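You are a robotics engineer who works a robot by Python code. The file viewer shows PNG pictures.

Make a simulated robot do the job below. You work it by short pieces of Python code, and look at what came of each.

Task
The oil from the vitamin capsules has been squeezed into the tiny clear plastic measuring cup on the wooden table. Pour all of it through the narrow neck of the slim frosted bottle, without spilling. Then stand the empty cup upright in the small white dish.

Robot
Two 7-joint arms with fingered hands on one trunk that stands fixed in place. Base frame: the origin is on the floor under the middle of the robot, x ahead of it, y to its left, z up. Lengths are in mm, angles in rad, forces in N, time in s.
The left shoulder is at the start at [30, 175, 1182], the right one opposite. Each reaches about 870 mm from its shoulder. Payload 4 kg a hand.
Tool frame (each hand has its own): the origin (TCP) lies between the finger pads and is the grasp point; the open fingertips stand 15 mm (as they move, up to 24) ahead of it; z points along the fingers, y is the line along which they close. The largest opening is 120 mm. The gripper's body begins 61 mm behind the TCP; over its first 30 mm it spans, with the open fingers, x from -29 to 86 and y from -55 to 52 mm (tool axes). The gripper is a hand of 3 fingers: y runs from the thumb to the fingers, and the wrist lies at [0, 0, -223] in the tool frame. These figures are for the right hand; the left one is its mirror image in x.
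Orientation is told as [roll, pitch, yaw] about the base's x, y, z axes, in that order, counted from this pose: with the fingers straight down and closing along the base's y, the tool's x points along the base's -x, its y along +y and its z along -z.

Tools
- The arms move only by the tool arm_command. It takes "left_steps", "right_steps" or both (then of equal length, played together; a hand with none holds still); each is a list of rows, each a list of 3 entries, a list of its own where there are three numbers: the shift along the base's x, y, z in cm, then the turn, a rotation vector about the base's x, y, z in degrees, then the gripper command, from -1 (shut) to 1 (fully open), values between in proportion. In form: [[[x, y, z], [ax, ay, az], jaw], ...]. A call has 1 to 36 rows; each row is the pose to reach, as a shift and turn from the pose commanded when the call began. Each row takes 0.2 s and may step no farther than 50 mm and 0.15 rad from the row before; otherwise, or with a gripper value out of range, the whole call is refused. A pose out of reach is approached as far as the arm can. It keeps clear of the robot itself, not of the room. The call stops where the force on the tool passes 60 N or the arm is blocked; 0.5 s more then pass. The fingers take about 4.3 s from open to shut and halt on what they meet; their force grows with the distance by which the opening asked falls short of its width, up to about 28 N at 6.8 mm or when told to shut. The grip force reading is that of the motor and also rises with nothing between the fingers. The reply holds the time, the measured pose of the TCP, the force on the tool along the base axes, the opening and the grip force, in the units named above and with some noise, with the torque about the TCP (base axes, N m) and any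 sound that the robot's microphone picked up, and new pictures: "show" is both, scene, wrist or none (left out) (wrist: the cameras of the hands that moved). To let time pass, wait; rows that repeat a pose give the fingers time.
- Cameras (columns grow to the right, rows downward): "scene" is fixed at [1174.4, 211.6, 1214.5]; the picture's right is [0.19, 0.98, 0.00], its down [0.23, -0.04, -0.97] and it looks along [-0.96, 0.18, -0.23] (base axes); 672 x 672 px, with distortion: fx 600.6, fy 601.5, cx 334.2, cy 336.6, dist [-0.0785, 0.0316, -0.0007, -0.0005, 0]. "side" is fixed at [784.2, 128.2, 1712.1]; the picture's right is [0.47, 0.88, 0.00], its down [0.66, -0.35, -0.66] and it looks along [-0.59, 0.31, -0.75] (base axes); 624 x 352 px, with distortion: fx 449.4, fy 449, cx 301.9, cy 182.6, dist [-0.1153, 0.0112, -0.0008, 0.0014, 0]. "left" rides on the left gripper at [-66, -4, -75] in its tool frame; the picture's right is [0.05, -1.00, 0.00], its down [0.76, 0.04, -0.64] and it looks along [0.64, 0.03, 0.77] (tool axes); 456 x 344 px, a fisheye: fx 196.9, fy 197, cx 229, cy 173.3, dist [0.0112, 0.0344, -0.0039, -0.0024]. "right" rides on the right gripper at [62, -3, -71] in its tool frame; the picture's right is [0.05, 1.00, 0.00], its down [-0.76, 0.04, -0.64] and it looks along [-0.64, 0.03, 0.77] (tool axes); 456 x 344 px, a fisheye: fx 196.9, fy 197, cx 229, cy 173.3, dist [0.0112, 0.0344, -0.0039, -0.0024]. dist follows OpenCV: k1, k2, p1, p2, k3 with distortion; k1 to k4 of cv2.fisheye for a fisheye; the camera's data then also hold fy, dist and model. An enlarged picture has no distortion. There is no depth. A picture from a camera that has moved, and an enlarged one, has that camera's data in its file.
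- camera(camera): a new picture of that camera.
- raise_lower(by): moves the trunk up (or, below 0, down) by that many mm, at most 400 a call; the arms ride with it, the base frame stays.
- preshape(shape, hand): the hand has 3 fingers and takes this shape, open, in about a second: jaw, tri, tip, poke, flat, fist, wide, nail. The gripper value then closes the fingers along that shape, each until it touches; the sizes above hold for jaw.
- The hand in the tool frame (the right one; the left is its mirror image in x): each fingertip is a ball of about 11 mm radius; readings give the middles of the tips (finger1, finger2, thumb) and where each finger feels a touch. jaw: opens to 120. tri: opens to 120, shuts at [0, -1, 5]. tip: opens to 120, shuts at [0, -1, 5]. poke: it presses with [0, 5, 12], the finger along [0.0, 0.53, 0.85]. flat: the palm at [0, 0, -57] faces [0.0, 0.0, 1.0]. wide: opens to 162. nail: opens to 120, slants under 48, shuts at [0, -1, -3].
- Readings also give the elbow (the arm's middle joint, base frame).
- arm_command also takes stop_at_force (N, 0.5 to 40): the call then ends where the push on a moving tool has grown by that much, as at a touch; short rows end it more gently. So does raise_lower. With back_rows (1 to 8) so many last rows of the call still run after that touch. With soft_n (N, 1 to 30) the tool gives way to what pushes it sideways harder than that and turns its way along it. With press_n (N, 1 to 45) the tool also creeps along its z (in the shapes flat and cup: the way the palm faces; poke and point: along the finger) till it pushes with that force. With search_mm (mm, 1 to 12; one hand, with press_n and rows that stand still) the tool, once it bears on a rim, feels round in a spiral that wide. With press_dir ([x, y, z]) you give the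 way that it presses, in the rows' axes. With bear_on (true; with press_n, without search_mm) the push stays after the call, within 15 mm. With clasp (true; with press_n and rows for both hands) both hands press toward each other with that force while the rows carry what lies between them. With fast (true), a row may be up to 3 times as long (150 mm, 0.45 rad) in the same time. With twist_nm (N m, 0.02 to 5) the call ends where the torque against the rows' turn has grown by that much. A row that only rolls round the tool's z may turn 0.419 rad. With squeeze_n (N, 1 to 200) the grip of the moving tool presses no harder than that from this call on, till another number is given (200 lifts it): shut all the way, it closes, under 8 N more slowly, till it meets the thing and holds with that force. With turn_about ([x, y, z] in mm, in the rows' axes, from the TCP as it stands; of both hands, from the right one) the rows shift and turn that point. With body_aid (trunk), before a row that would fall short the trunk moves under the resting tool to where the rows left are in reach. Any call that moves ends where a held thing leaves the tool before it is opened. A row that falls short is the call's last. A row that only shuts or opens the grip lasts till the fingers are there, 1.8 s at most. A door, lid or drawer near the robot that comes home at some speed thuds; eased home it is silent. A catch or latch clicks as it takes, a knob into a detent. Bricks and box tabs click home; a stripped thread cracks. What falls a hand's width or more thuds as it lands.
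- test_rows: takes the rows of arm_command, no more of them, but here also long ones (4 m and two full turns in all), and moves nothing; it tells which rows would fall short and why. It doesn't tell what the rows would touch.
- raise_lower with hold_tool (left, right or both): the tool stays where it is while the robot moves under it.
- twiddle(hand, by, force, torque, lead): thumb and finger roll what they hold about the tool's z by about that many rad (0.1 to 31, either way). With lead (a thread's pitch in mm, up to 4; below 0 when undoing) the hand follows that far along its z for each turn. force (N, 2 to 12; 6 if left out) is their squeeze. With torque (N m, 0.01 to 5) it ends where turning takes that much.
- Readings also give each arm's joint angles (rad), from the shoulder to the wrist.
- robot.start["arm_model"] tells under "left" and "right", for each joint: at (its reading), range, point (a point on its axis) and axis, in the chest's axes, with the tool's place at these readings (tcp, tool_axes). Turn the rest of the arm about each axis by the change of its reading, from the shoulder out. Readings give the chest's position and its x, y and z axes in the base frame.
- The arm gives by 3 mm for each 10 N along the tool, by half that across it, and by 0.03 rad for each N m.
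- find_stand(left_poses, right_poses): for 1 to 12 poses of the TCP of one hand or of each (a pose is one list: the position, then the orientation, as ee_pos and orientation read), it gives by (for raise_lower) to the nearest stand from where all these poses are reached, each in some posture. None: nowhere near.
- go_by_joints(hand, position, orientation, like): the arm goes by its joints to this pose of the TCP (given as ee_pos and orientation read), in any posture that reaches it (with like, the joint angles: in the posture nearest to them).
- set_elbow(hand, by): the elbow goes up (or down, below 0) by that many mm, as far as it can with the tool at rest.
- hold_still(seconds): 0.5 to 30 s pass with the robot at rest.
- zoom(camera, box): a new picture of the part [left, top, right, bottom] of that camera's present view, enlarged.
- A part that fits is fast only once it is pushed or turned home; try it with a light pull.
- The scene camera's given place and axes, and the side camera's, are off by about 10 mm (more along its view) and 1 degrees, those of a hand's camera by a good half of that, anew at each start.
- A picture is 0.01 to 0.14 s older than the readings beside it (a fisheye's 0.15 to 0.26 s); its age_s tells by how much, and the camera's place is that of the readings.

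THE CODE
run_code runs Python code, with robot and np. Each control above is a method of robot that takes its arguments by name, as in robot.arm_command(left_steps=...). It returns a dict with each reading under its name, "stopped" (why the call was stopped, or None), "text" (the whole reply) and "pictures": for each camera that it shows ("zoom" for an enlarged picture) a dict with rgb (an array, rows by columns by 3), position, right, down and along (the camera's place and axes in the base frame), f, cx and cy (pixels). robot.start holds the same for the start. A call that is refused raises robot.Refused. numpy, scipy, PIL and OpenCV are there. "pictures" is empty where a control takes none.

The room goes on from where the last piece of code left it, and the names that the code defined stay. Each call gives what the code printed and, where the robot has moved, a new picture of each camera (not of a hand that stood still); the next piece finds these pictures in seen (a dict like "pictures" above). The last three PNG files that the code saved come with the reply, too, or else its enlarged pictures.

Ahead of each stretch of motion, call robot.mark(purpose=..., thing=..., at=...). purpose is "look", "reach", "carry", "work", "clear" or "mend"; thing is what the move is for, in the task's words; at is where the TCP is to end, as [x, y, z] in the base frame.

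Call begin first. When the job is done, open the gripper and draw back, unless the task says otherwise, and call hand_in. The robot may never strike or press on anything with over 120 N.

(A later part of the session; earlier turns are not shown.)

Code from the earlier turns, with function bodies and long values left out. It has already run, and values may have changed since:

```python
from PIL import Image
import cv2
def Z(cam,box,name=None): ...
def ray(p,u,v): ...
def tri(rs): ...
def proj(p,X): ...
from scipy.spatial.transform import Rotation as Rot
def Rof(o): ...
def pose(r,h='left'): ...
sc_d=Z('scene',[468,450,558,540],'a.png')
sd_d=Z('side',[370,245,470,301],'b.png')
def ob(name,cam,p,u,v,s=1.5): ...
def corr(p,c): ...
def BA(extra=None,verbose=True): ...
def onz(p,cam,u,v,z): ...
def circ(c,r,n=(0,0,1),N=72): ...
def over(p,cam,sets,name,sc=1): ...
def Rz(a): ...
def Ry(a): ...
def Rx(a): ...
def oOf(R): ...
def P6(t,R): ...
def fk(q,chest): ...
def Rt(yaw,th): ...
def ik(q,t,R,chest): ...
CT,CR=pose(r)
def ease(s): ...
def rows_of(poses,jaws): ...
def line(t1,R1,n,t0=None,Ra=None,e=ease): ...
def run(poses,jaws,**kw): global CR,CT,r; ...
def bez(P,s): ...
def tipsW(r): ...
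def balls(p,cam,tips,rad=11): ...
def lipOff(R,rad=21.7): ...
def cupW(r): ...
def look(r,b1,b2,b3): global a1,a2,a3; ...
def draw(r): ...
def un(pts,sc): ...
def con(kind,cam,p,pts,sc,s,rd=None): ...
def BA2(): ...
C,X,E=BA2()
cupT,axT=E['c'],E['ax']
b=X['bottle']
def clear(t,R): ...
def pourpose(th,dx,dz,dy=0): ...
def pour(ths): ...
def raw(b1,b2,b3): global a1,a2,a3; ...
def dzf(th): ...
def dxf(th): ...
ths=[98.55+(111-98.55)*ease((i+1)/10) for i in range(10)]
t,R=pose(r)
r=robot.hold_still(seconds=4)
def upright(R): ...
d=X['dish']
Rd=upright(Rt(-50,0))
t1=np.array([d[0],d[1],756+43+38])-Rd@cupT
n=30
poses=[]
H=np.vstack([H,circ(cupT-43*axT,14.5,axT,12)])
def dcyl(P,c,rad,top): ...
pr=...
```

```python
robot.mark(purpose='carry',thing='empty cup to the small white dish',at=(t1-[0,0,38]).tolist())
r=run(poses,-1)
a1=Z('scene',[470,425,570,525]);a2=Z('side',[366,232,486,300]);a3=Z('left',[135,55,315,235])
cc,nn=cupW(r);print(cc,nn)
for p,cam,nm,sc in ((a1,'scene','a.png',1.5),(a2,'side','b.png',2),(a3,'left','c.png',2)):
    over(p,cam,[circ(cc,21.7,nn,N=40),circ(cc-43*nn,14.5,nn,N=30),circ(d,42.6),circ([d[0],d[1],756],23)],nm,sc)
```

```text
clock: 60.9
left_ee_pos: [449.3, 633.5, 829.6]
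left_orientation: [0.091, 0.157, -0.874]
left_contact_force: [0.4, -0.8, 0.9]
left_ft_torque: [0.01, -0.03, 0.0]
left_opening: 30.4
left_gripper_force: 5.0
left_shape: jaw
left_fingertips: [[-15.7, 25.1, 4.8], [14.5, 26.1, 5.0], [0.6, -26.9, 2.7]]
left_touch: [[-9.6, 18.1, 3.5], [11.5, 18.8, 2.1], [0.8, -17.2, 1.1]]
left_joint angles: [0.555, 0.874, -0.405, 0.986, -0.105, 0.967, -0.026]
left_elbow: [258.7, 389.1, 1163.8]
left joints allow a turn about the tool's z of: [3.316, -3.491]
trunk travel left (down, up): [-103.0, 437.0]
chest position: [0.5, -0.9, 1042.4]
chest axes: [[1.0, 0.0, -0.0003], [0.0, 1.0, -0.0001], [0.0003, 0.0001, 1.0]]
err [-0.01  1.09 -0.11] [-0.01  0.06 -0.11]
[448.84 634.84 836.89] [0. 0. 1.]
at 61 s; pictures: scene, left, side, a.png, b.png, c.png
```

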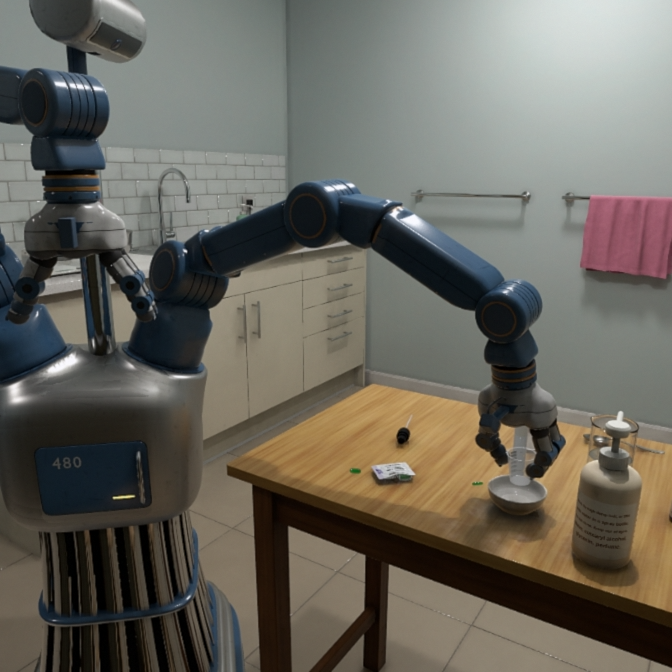

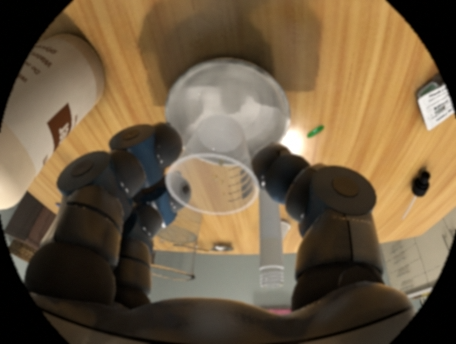

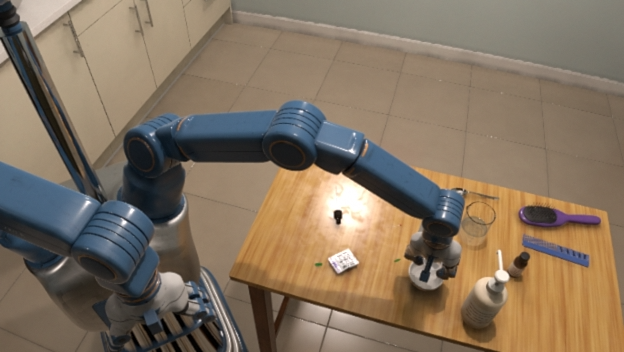

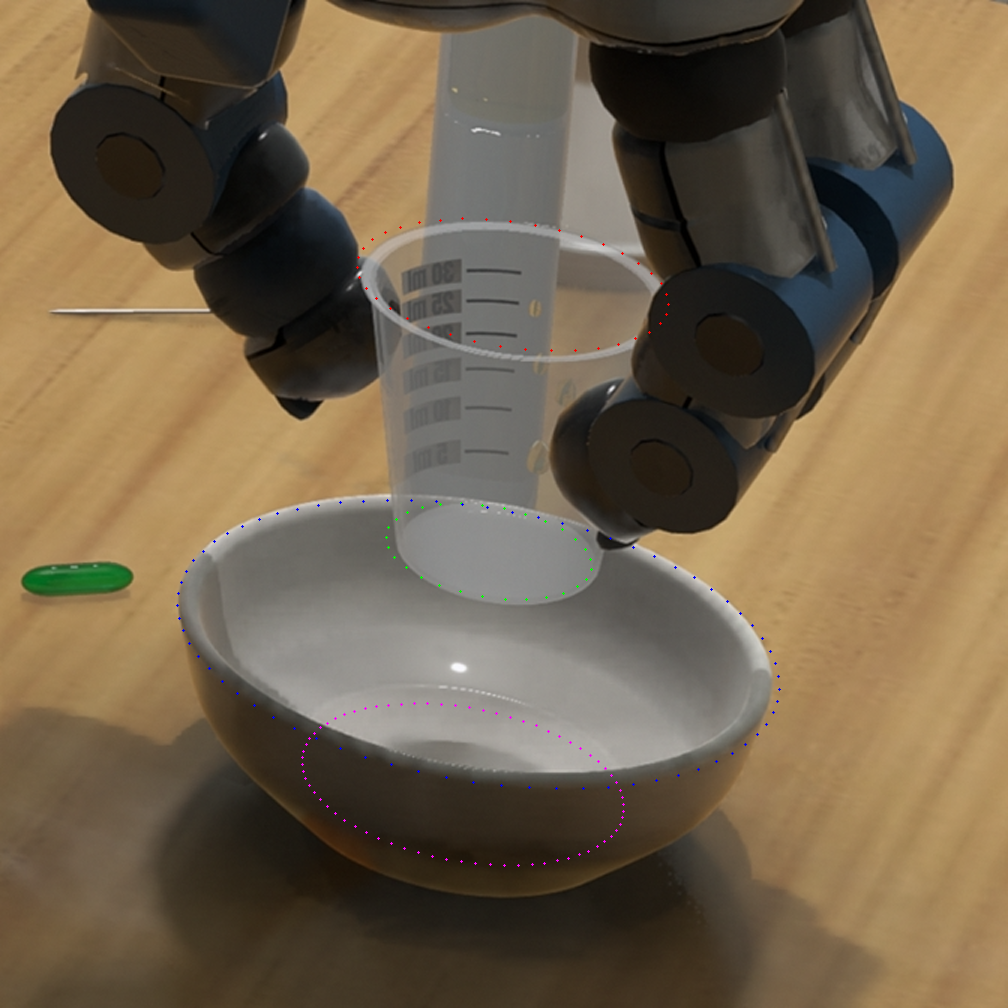

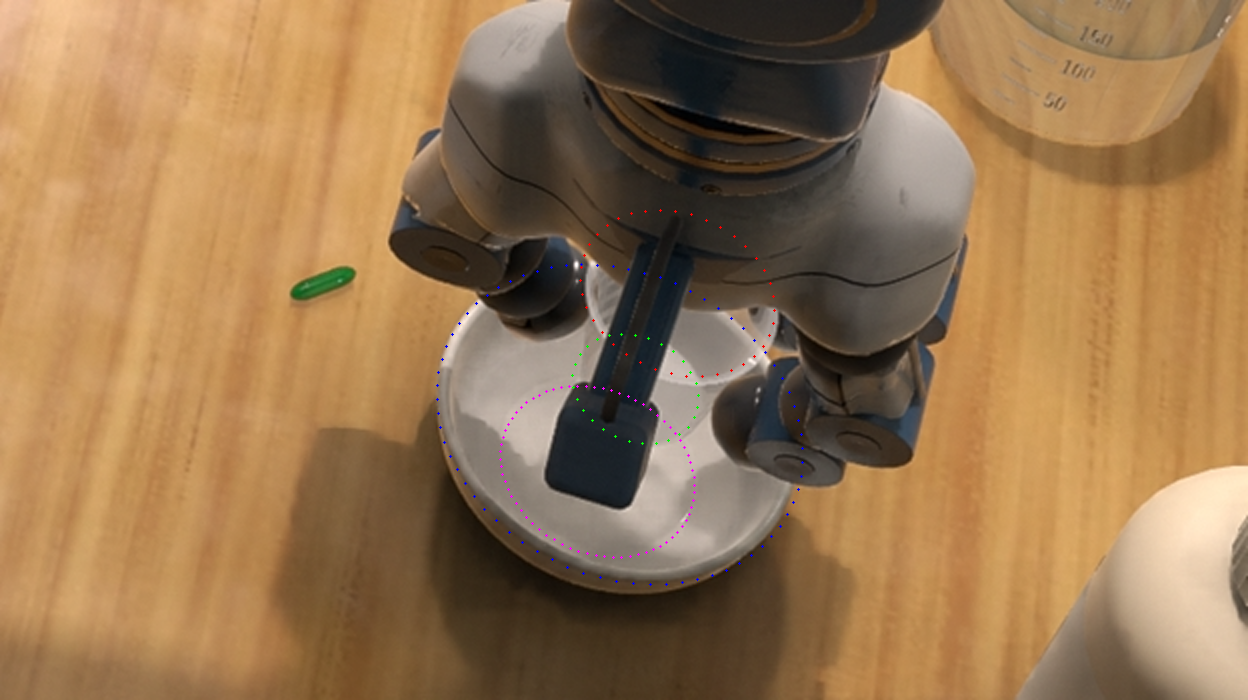

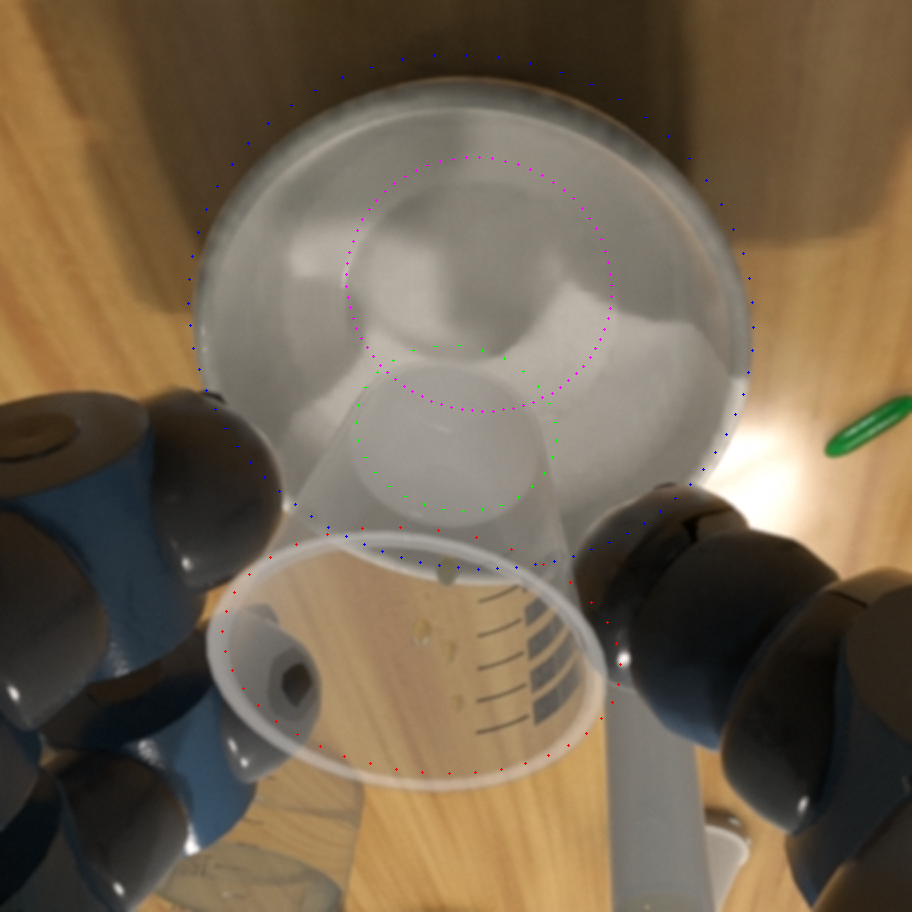

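```python
t0=CT.copy()
dzs=np.cumsum([1.5,3.5,5,5,5,4.5,3.5,2.5,1.5,1]+[.8]*11)
poses=[(t0+np.array([-1.5,-2.3,0])*min(1,z/25)-[0,0,z],Rd) for z in dzs]
robot.mark(purpose='carry',thing='empty cup into the small white dish',at=(t0+[-1.5,-2.3,-37]).tolist())
r=run(poses,-1,stop_at_force=2.5)
cc,nn=cupW(r);print(cc-43*nn,nn,tipsW(r)-d)
raw([475,450,565,540],[376,242,476,298],[135,75,315,255])
```

```text
clock: 64.5
left_ee_pos: [448.0, 630.0, 793.5]
left_orientation: [0.09, 0.155, -0.87]
left_contact_force: [-0.8, 0.0, 0.6]
left_ft_torque: [-0.01, -0.04, 0.02]
left_opening: 29.7
left_gripper_force: 5.1
left_shape: jaw
left_fingertips: [[-15.7, 25.1, 4.8], [15.3, 27.2, 6.2], [0.6, -26.9, 2.7]]
left_touch: [[-10.1, 18.3, 4.3], [10.8, 18.2, 2.9], [0.9, -16.8, 1.9]]
left_joint angles: [0.571, 0.922, -0.401, 1.009, -0.099, 0.897, -0.017]
left_elbow: [262.3, 391.0, 1149.0]
left joints allow a turn about the tool's z of: [3.316, -3.491]
trunk travel left (down, up): [-104.0, 436.0]
chest position: [0.5, -1.0, 1042.4]
chest axes: [[1.0, 0.0, -0.0003], [0.0, 1.0, 0.0], [0.0003, 0.0, 1.0]]
stopped in row 16 (left hand): the force on the tool changed by as much as was asked; the commanded pose now lies on the row's line, as far along as the tool got
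err [0. 0. 0.] [0. 0. 0.]
[447.5  631.25 757.79] [0. 0. 1.] [[ 28.35   1.09   8.69]
 [ 10.17  26.07  12.29]
 [-22.02 -19.81   8.66]]
at 64 s; pictures: scene, left, side, a.png, b.png, c.png
```

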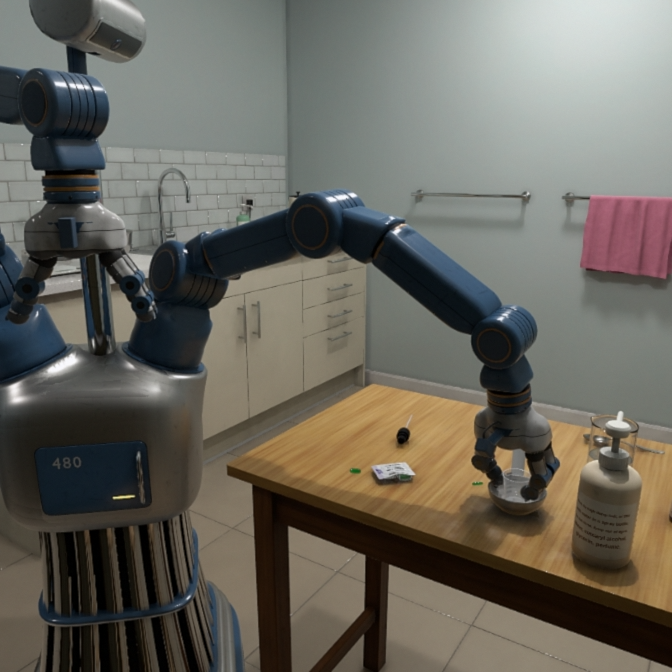

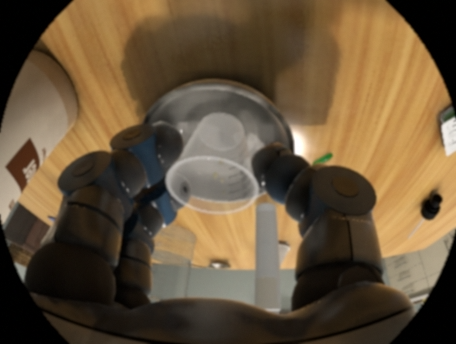

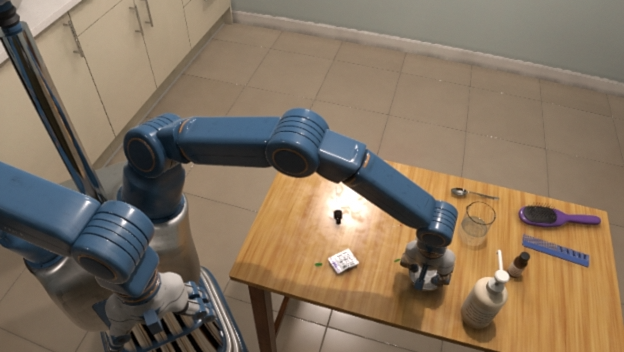

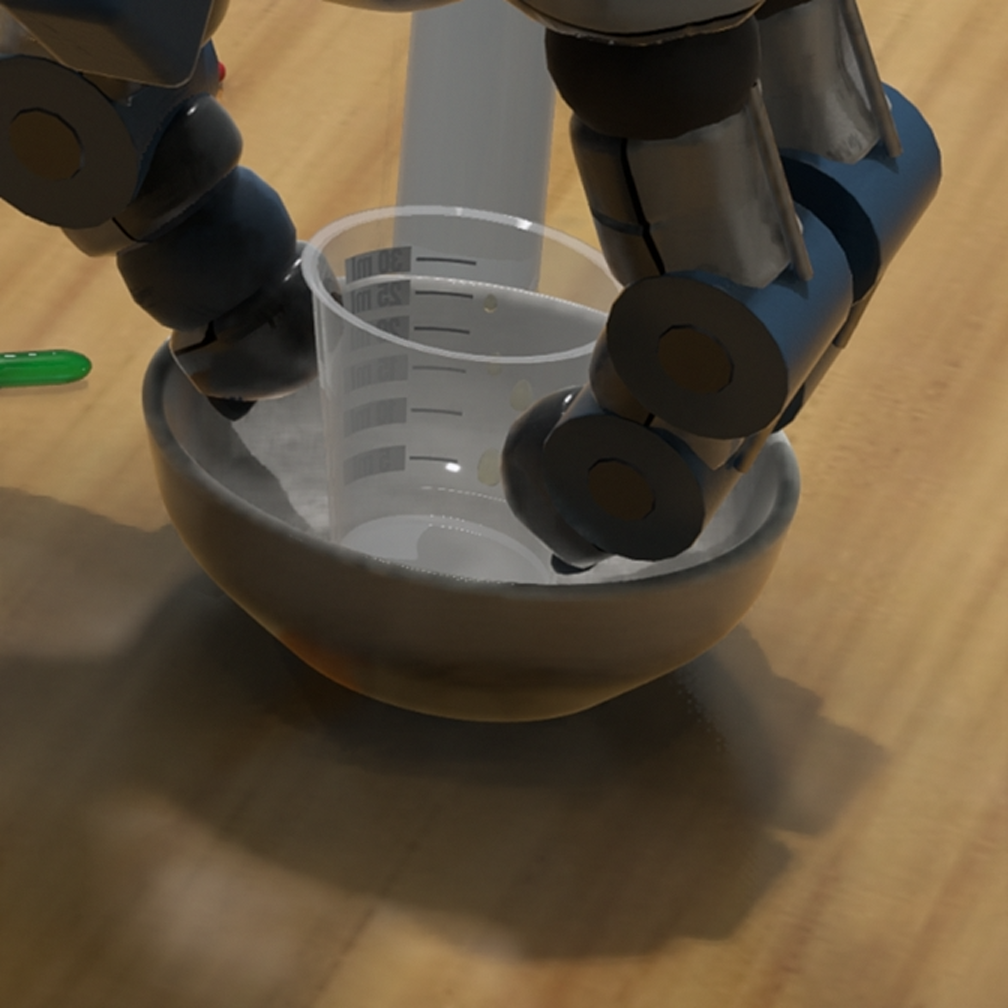

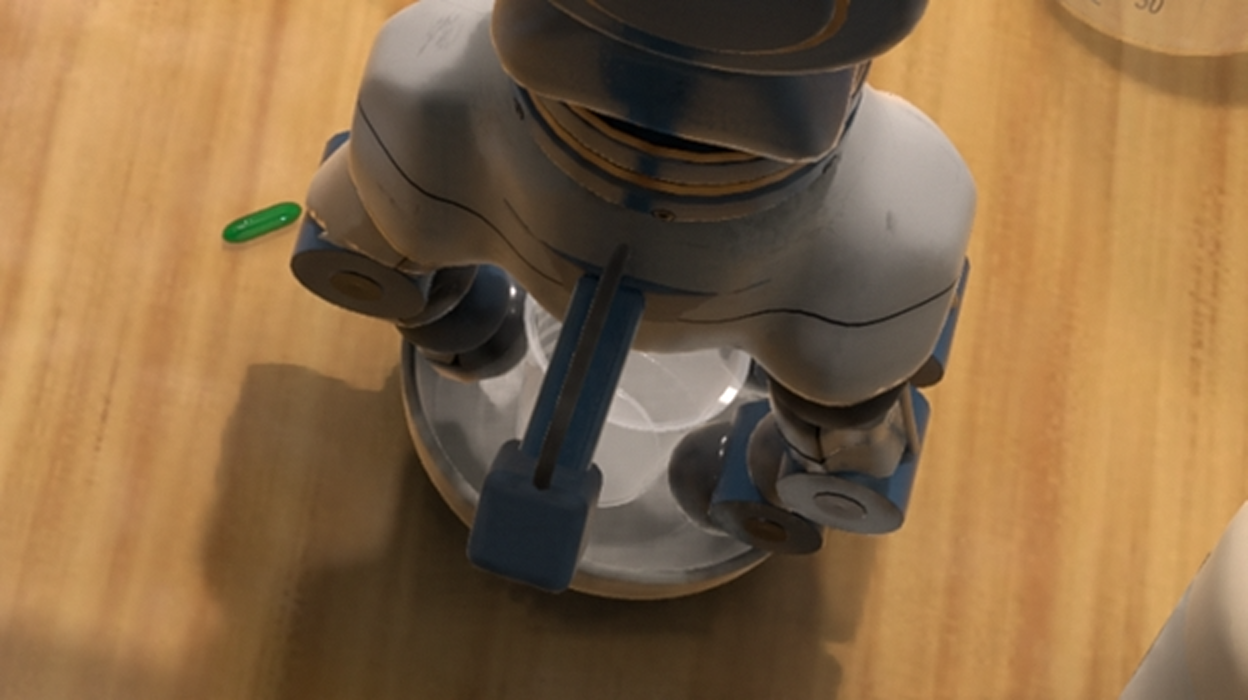

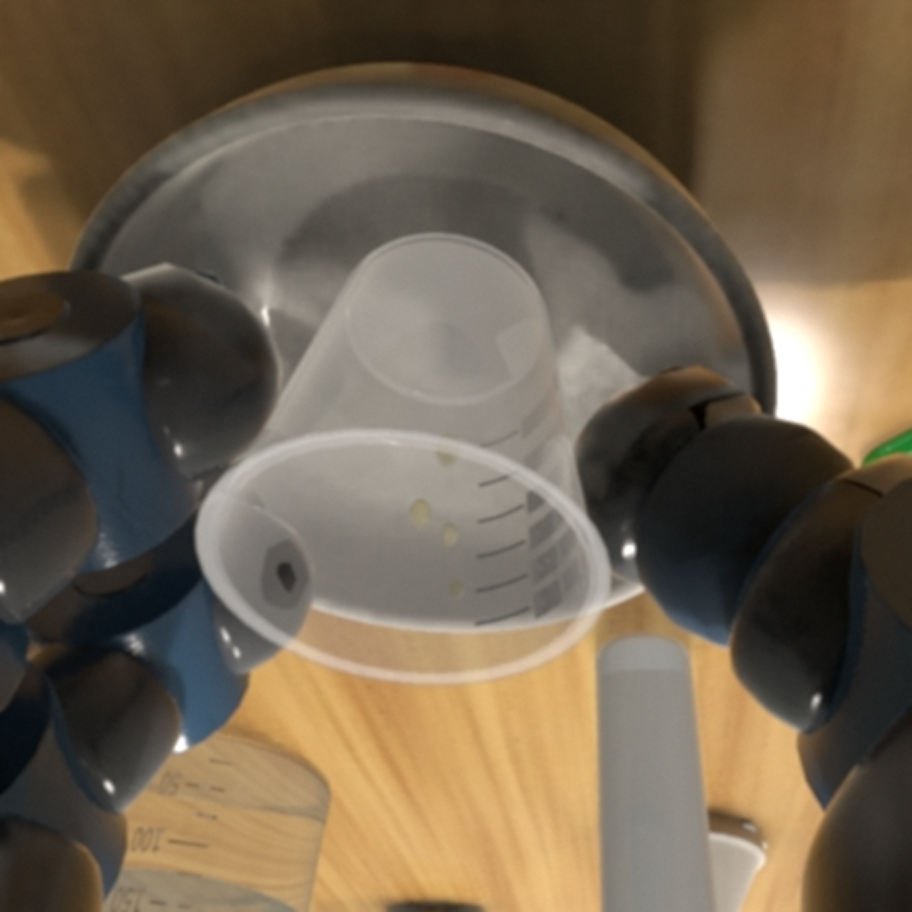

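```python
t0=CT.copy()
offs=[(0,0,0),(0,0,2),(0,0,4),(0,0,7),(0,0,13),(0,0,23),(0,0,38),(-2,-3,58),(-7,-11,81),(-15,-24,104),(-26,-42,124),(-38,-62,140),(-48,-80,151),(-56,-93,157),(-60,-100,160)]
ops=[37,41,45,49,53,57,61,65,70,75,80,85,90,90,90]
robot.mark(purpose='clear',thing='empty cup in the small white dish',at=(t0+offs[-1]).tolist())
r=run([(t0+np.array(o,float),CR) for o in offs],[o/60-1 for o in ops])
a1=Z('scene',[455,395,585,525],'a.png');a2=Z('side',[335,200,515,301]);a3=Z('left',[130,10,270,150])
Image.fromarray(cv2.resize(a2['rgb'],None,fx=2,fy=2,interpolation=cv2.INTER_CUBIC)).save('b.png')
a4=Z('side',[392,222,452,256]);Image.fromarray(cv2.resize(a4['rgb'],None,fx=2,fy=2,interpolation=cv2.INTER_CUBIC)).save('c.png')
```

```text
clock: 68.5
left_ee_pos: [387.5, 530.0, 954.7]
left_orientation: [0.094, 0.156, -0.871]
left_contact_force: [0.7, 0.0, 0.5]
left_ft_torque: [-0.01, -0.01, -0.02]
left_opening: 90.9
left_gripper_force: 0.1
left_shape: jaw
left_fingertips: [[-15.0, 55.6, 5.1], [15.4, 55.8, 4.8], [0.7, -57.3, 3.7]]
left_joint angles: [0.209, 0.365, -0.517, 1.592, -0.312, 0.935, 0.176]
left_elbow: [171.0, 322.1, 1306.0]
left joints allow a turn about the tool's z of: [3.316, -3.84]
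trunk travel left (down, up): [-104.0, 436.0]
chest position: [0.5, -1.1, 1042.4]
chest axes: [[1.0, 0.0, -0.0003], [0.0, 1.0, 0.0001], [0.0003, -0.0001, 1.0]]
err [-0.5  0.   1.2] [ 0.19 -0.14 -0.09]
at 68 s; pictures: scene, left, side, a.png, b.png, c.png
```

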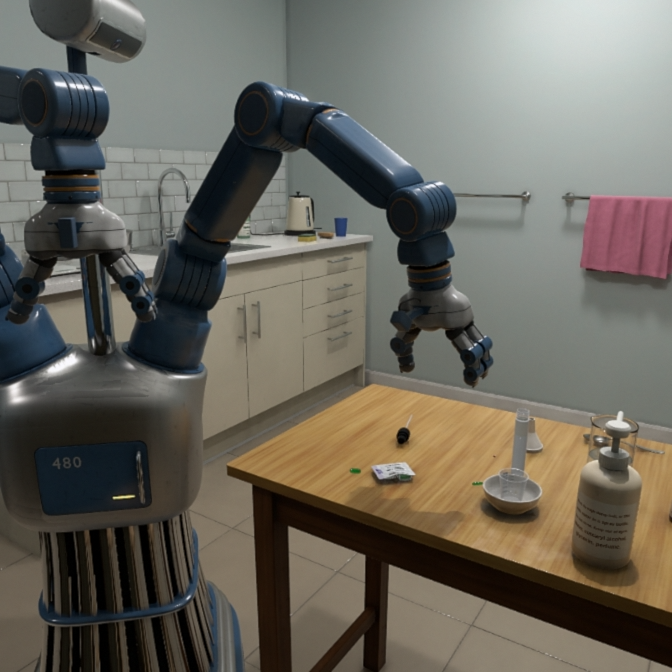

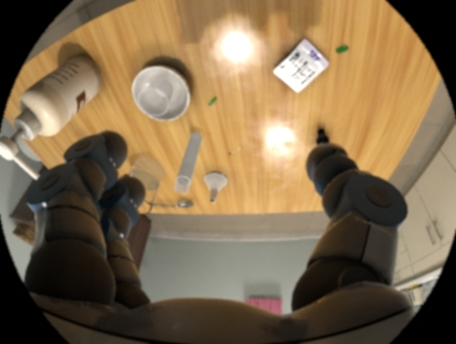

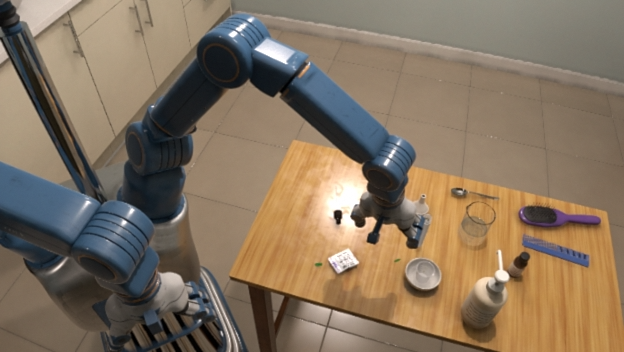

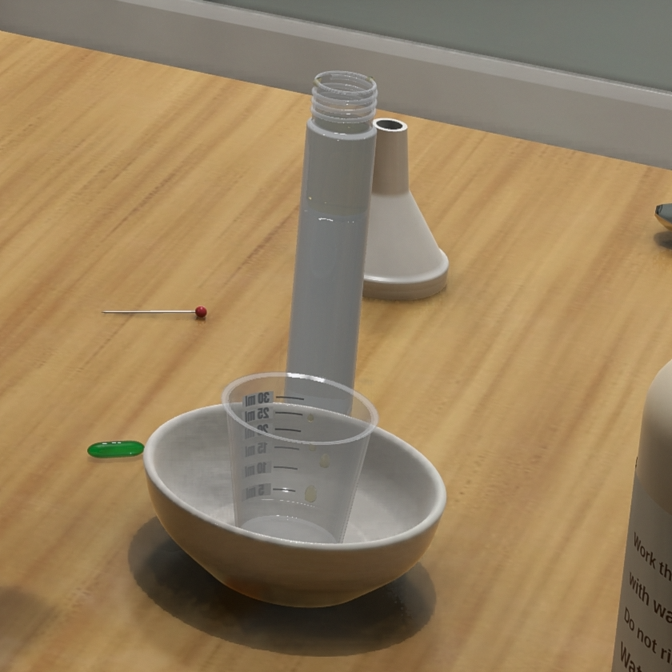

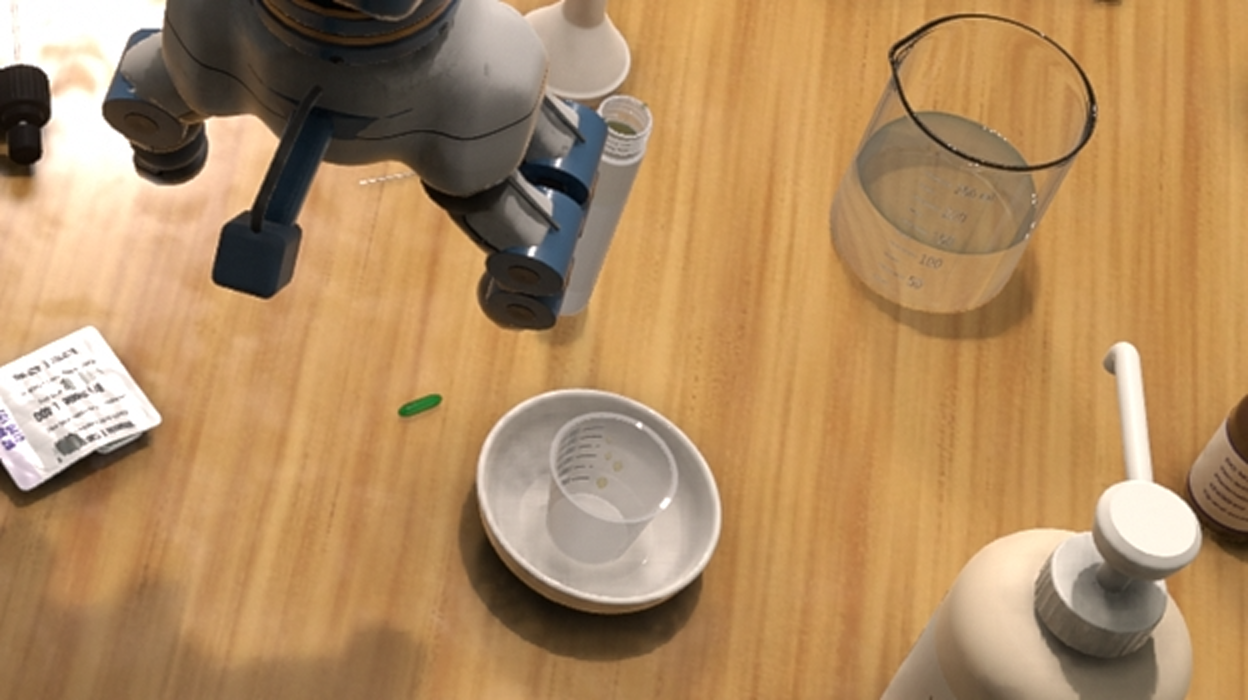

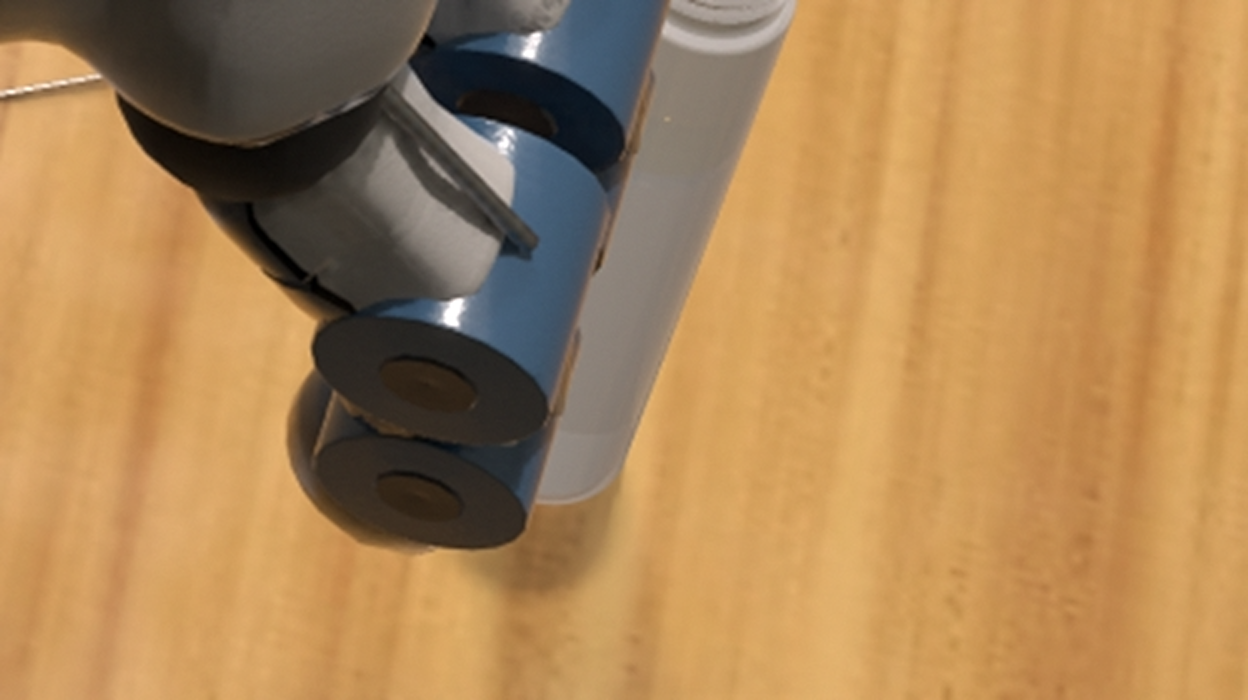

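```python
dn=tri([ray(corr(a1,C['scene']),294.5,477),ray(corr(a2,C['side']),299,247.5)])
d0=tri([ray(corr(sc_d,C['scene']),365,290),ray(corr(sd_d,C['side']),347,177)])
cn=tri([ray(corr(a1,C['scene']),300,408),ray(corr(a2,C['side']),306.5,233)])
print('dish',dn,'shift',dn[0]-d0[0],'cup rim',cn)
over(a2,'side',[circ(cn[0],21.6,N=36),circ(cn[0]-[0,0,43],14.4,N=24)],'a.png',2)
p=Z('left',[160,100,230,200]);Image.fromarray(cv2.resize(p['rgb'],None,fx=2,fy=2,interpolation=cv2.INTER_CUBIC)).save('b.png')
```

```text
dish (array([444.1 , 628.49, 778.53]), array([0.03, 0.03])) shift [-5.04 -5.16 -1.21] cup rim (array([445.64, 627.6 , 801.41]), array([0.06, 0.06]))
at 68 s; pictures: a.png, b.png
```

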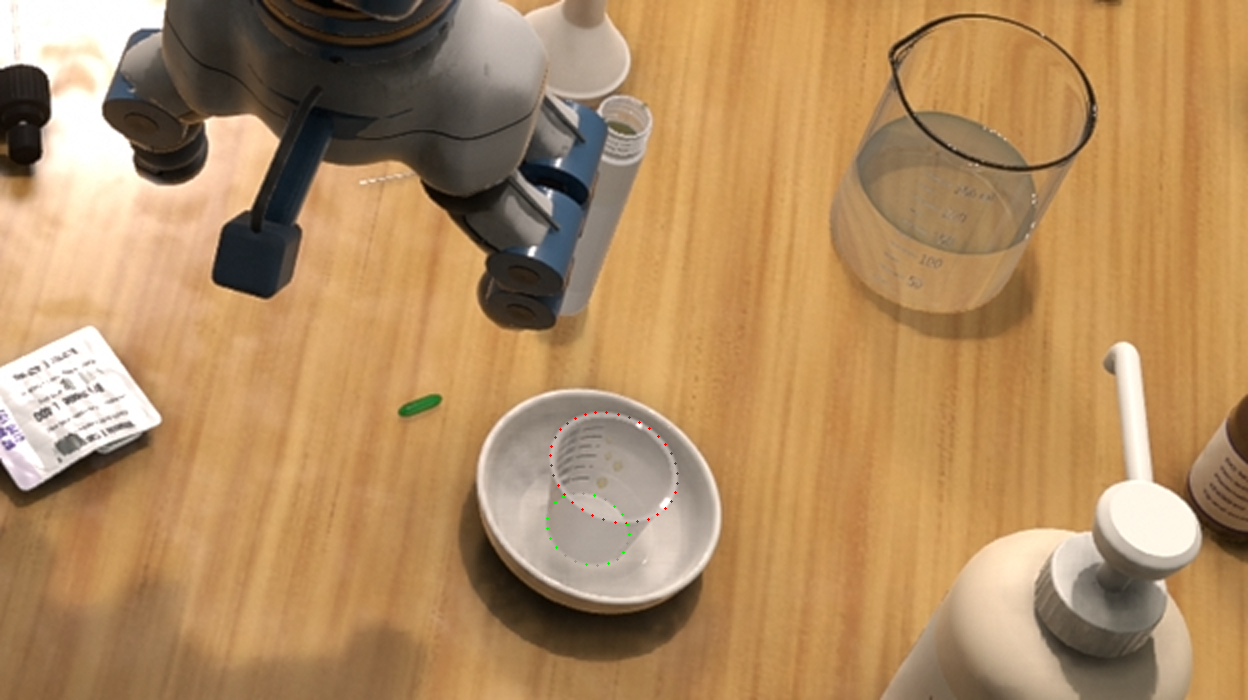

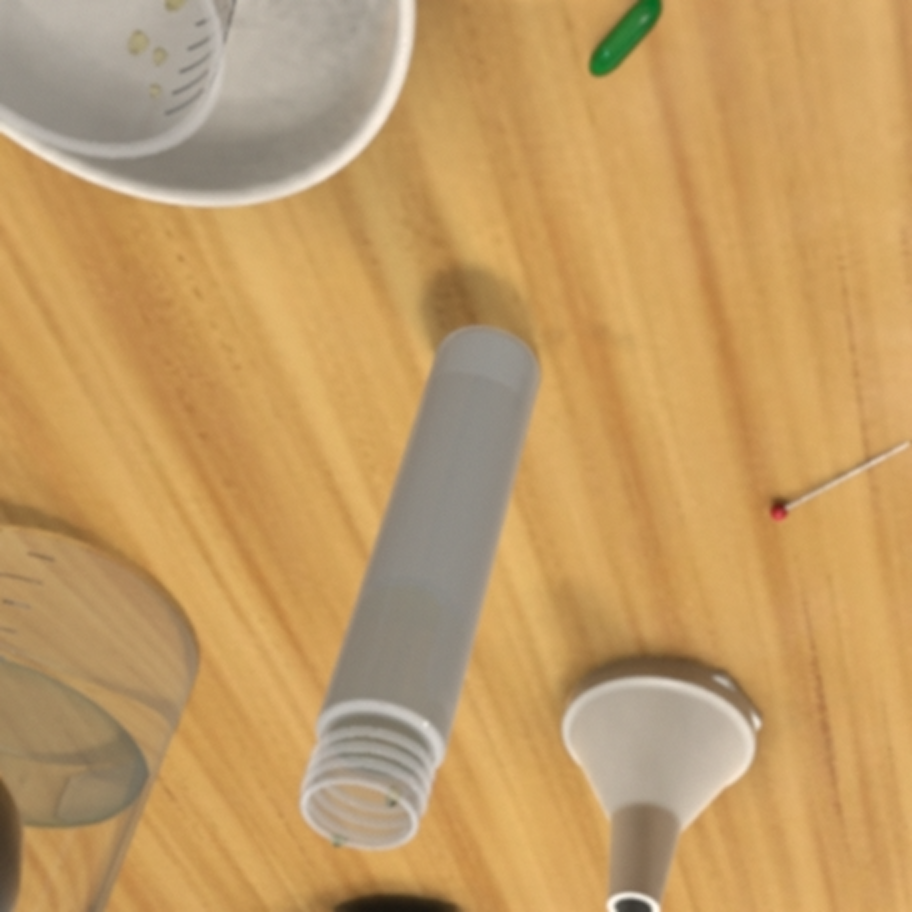

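Request:
hand_in()

```text
Handed in.
```

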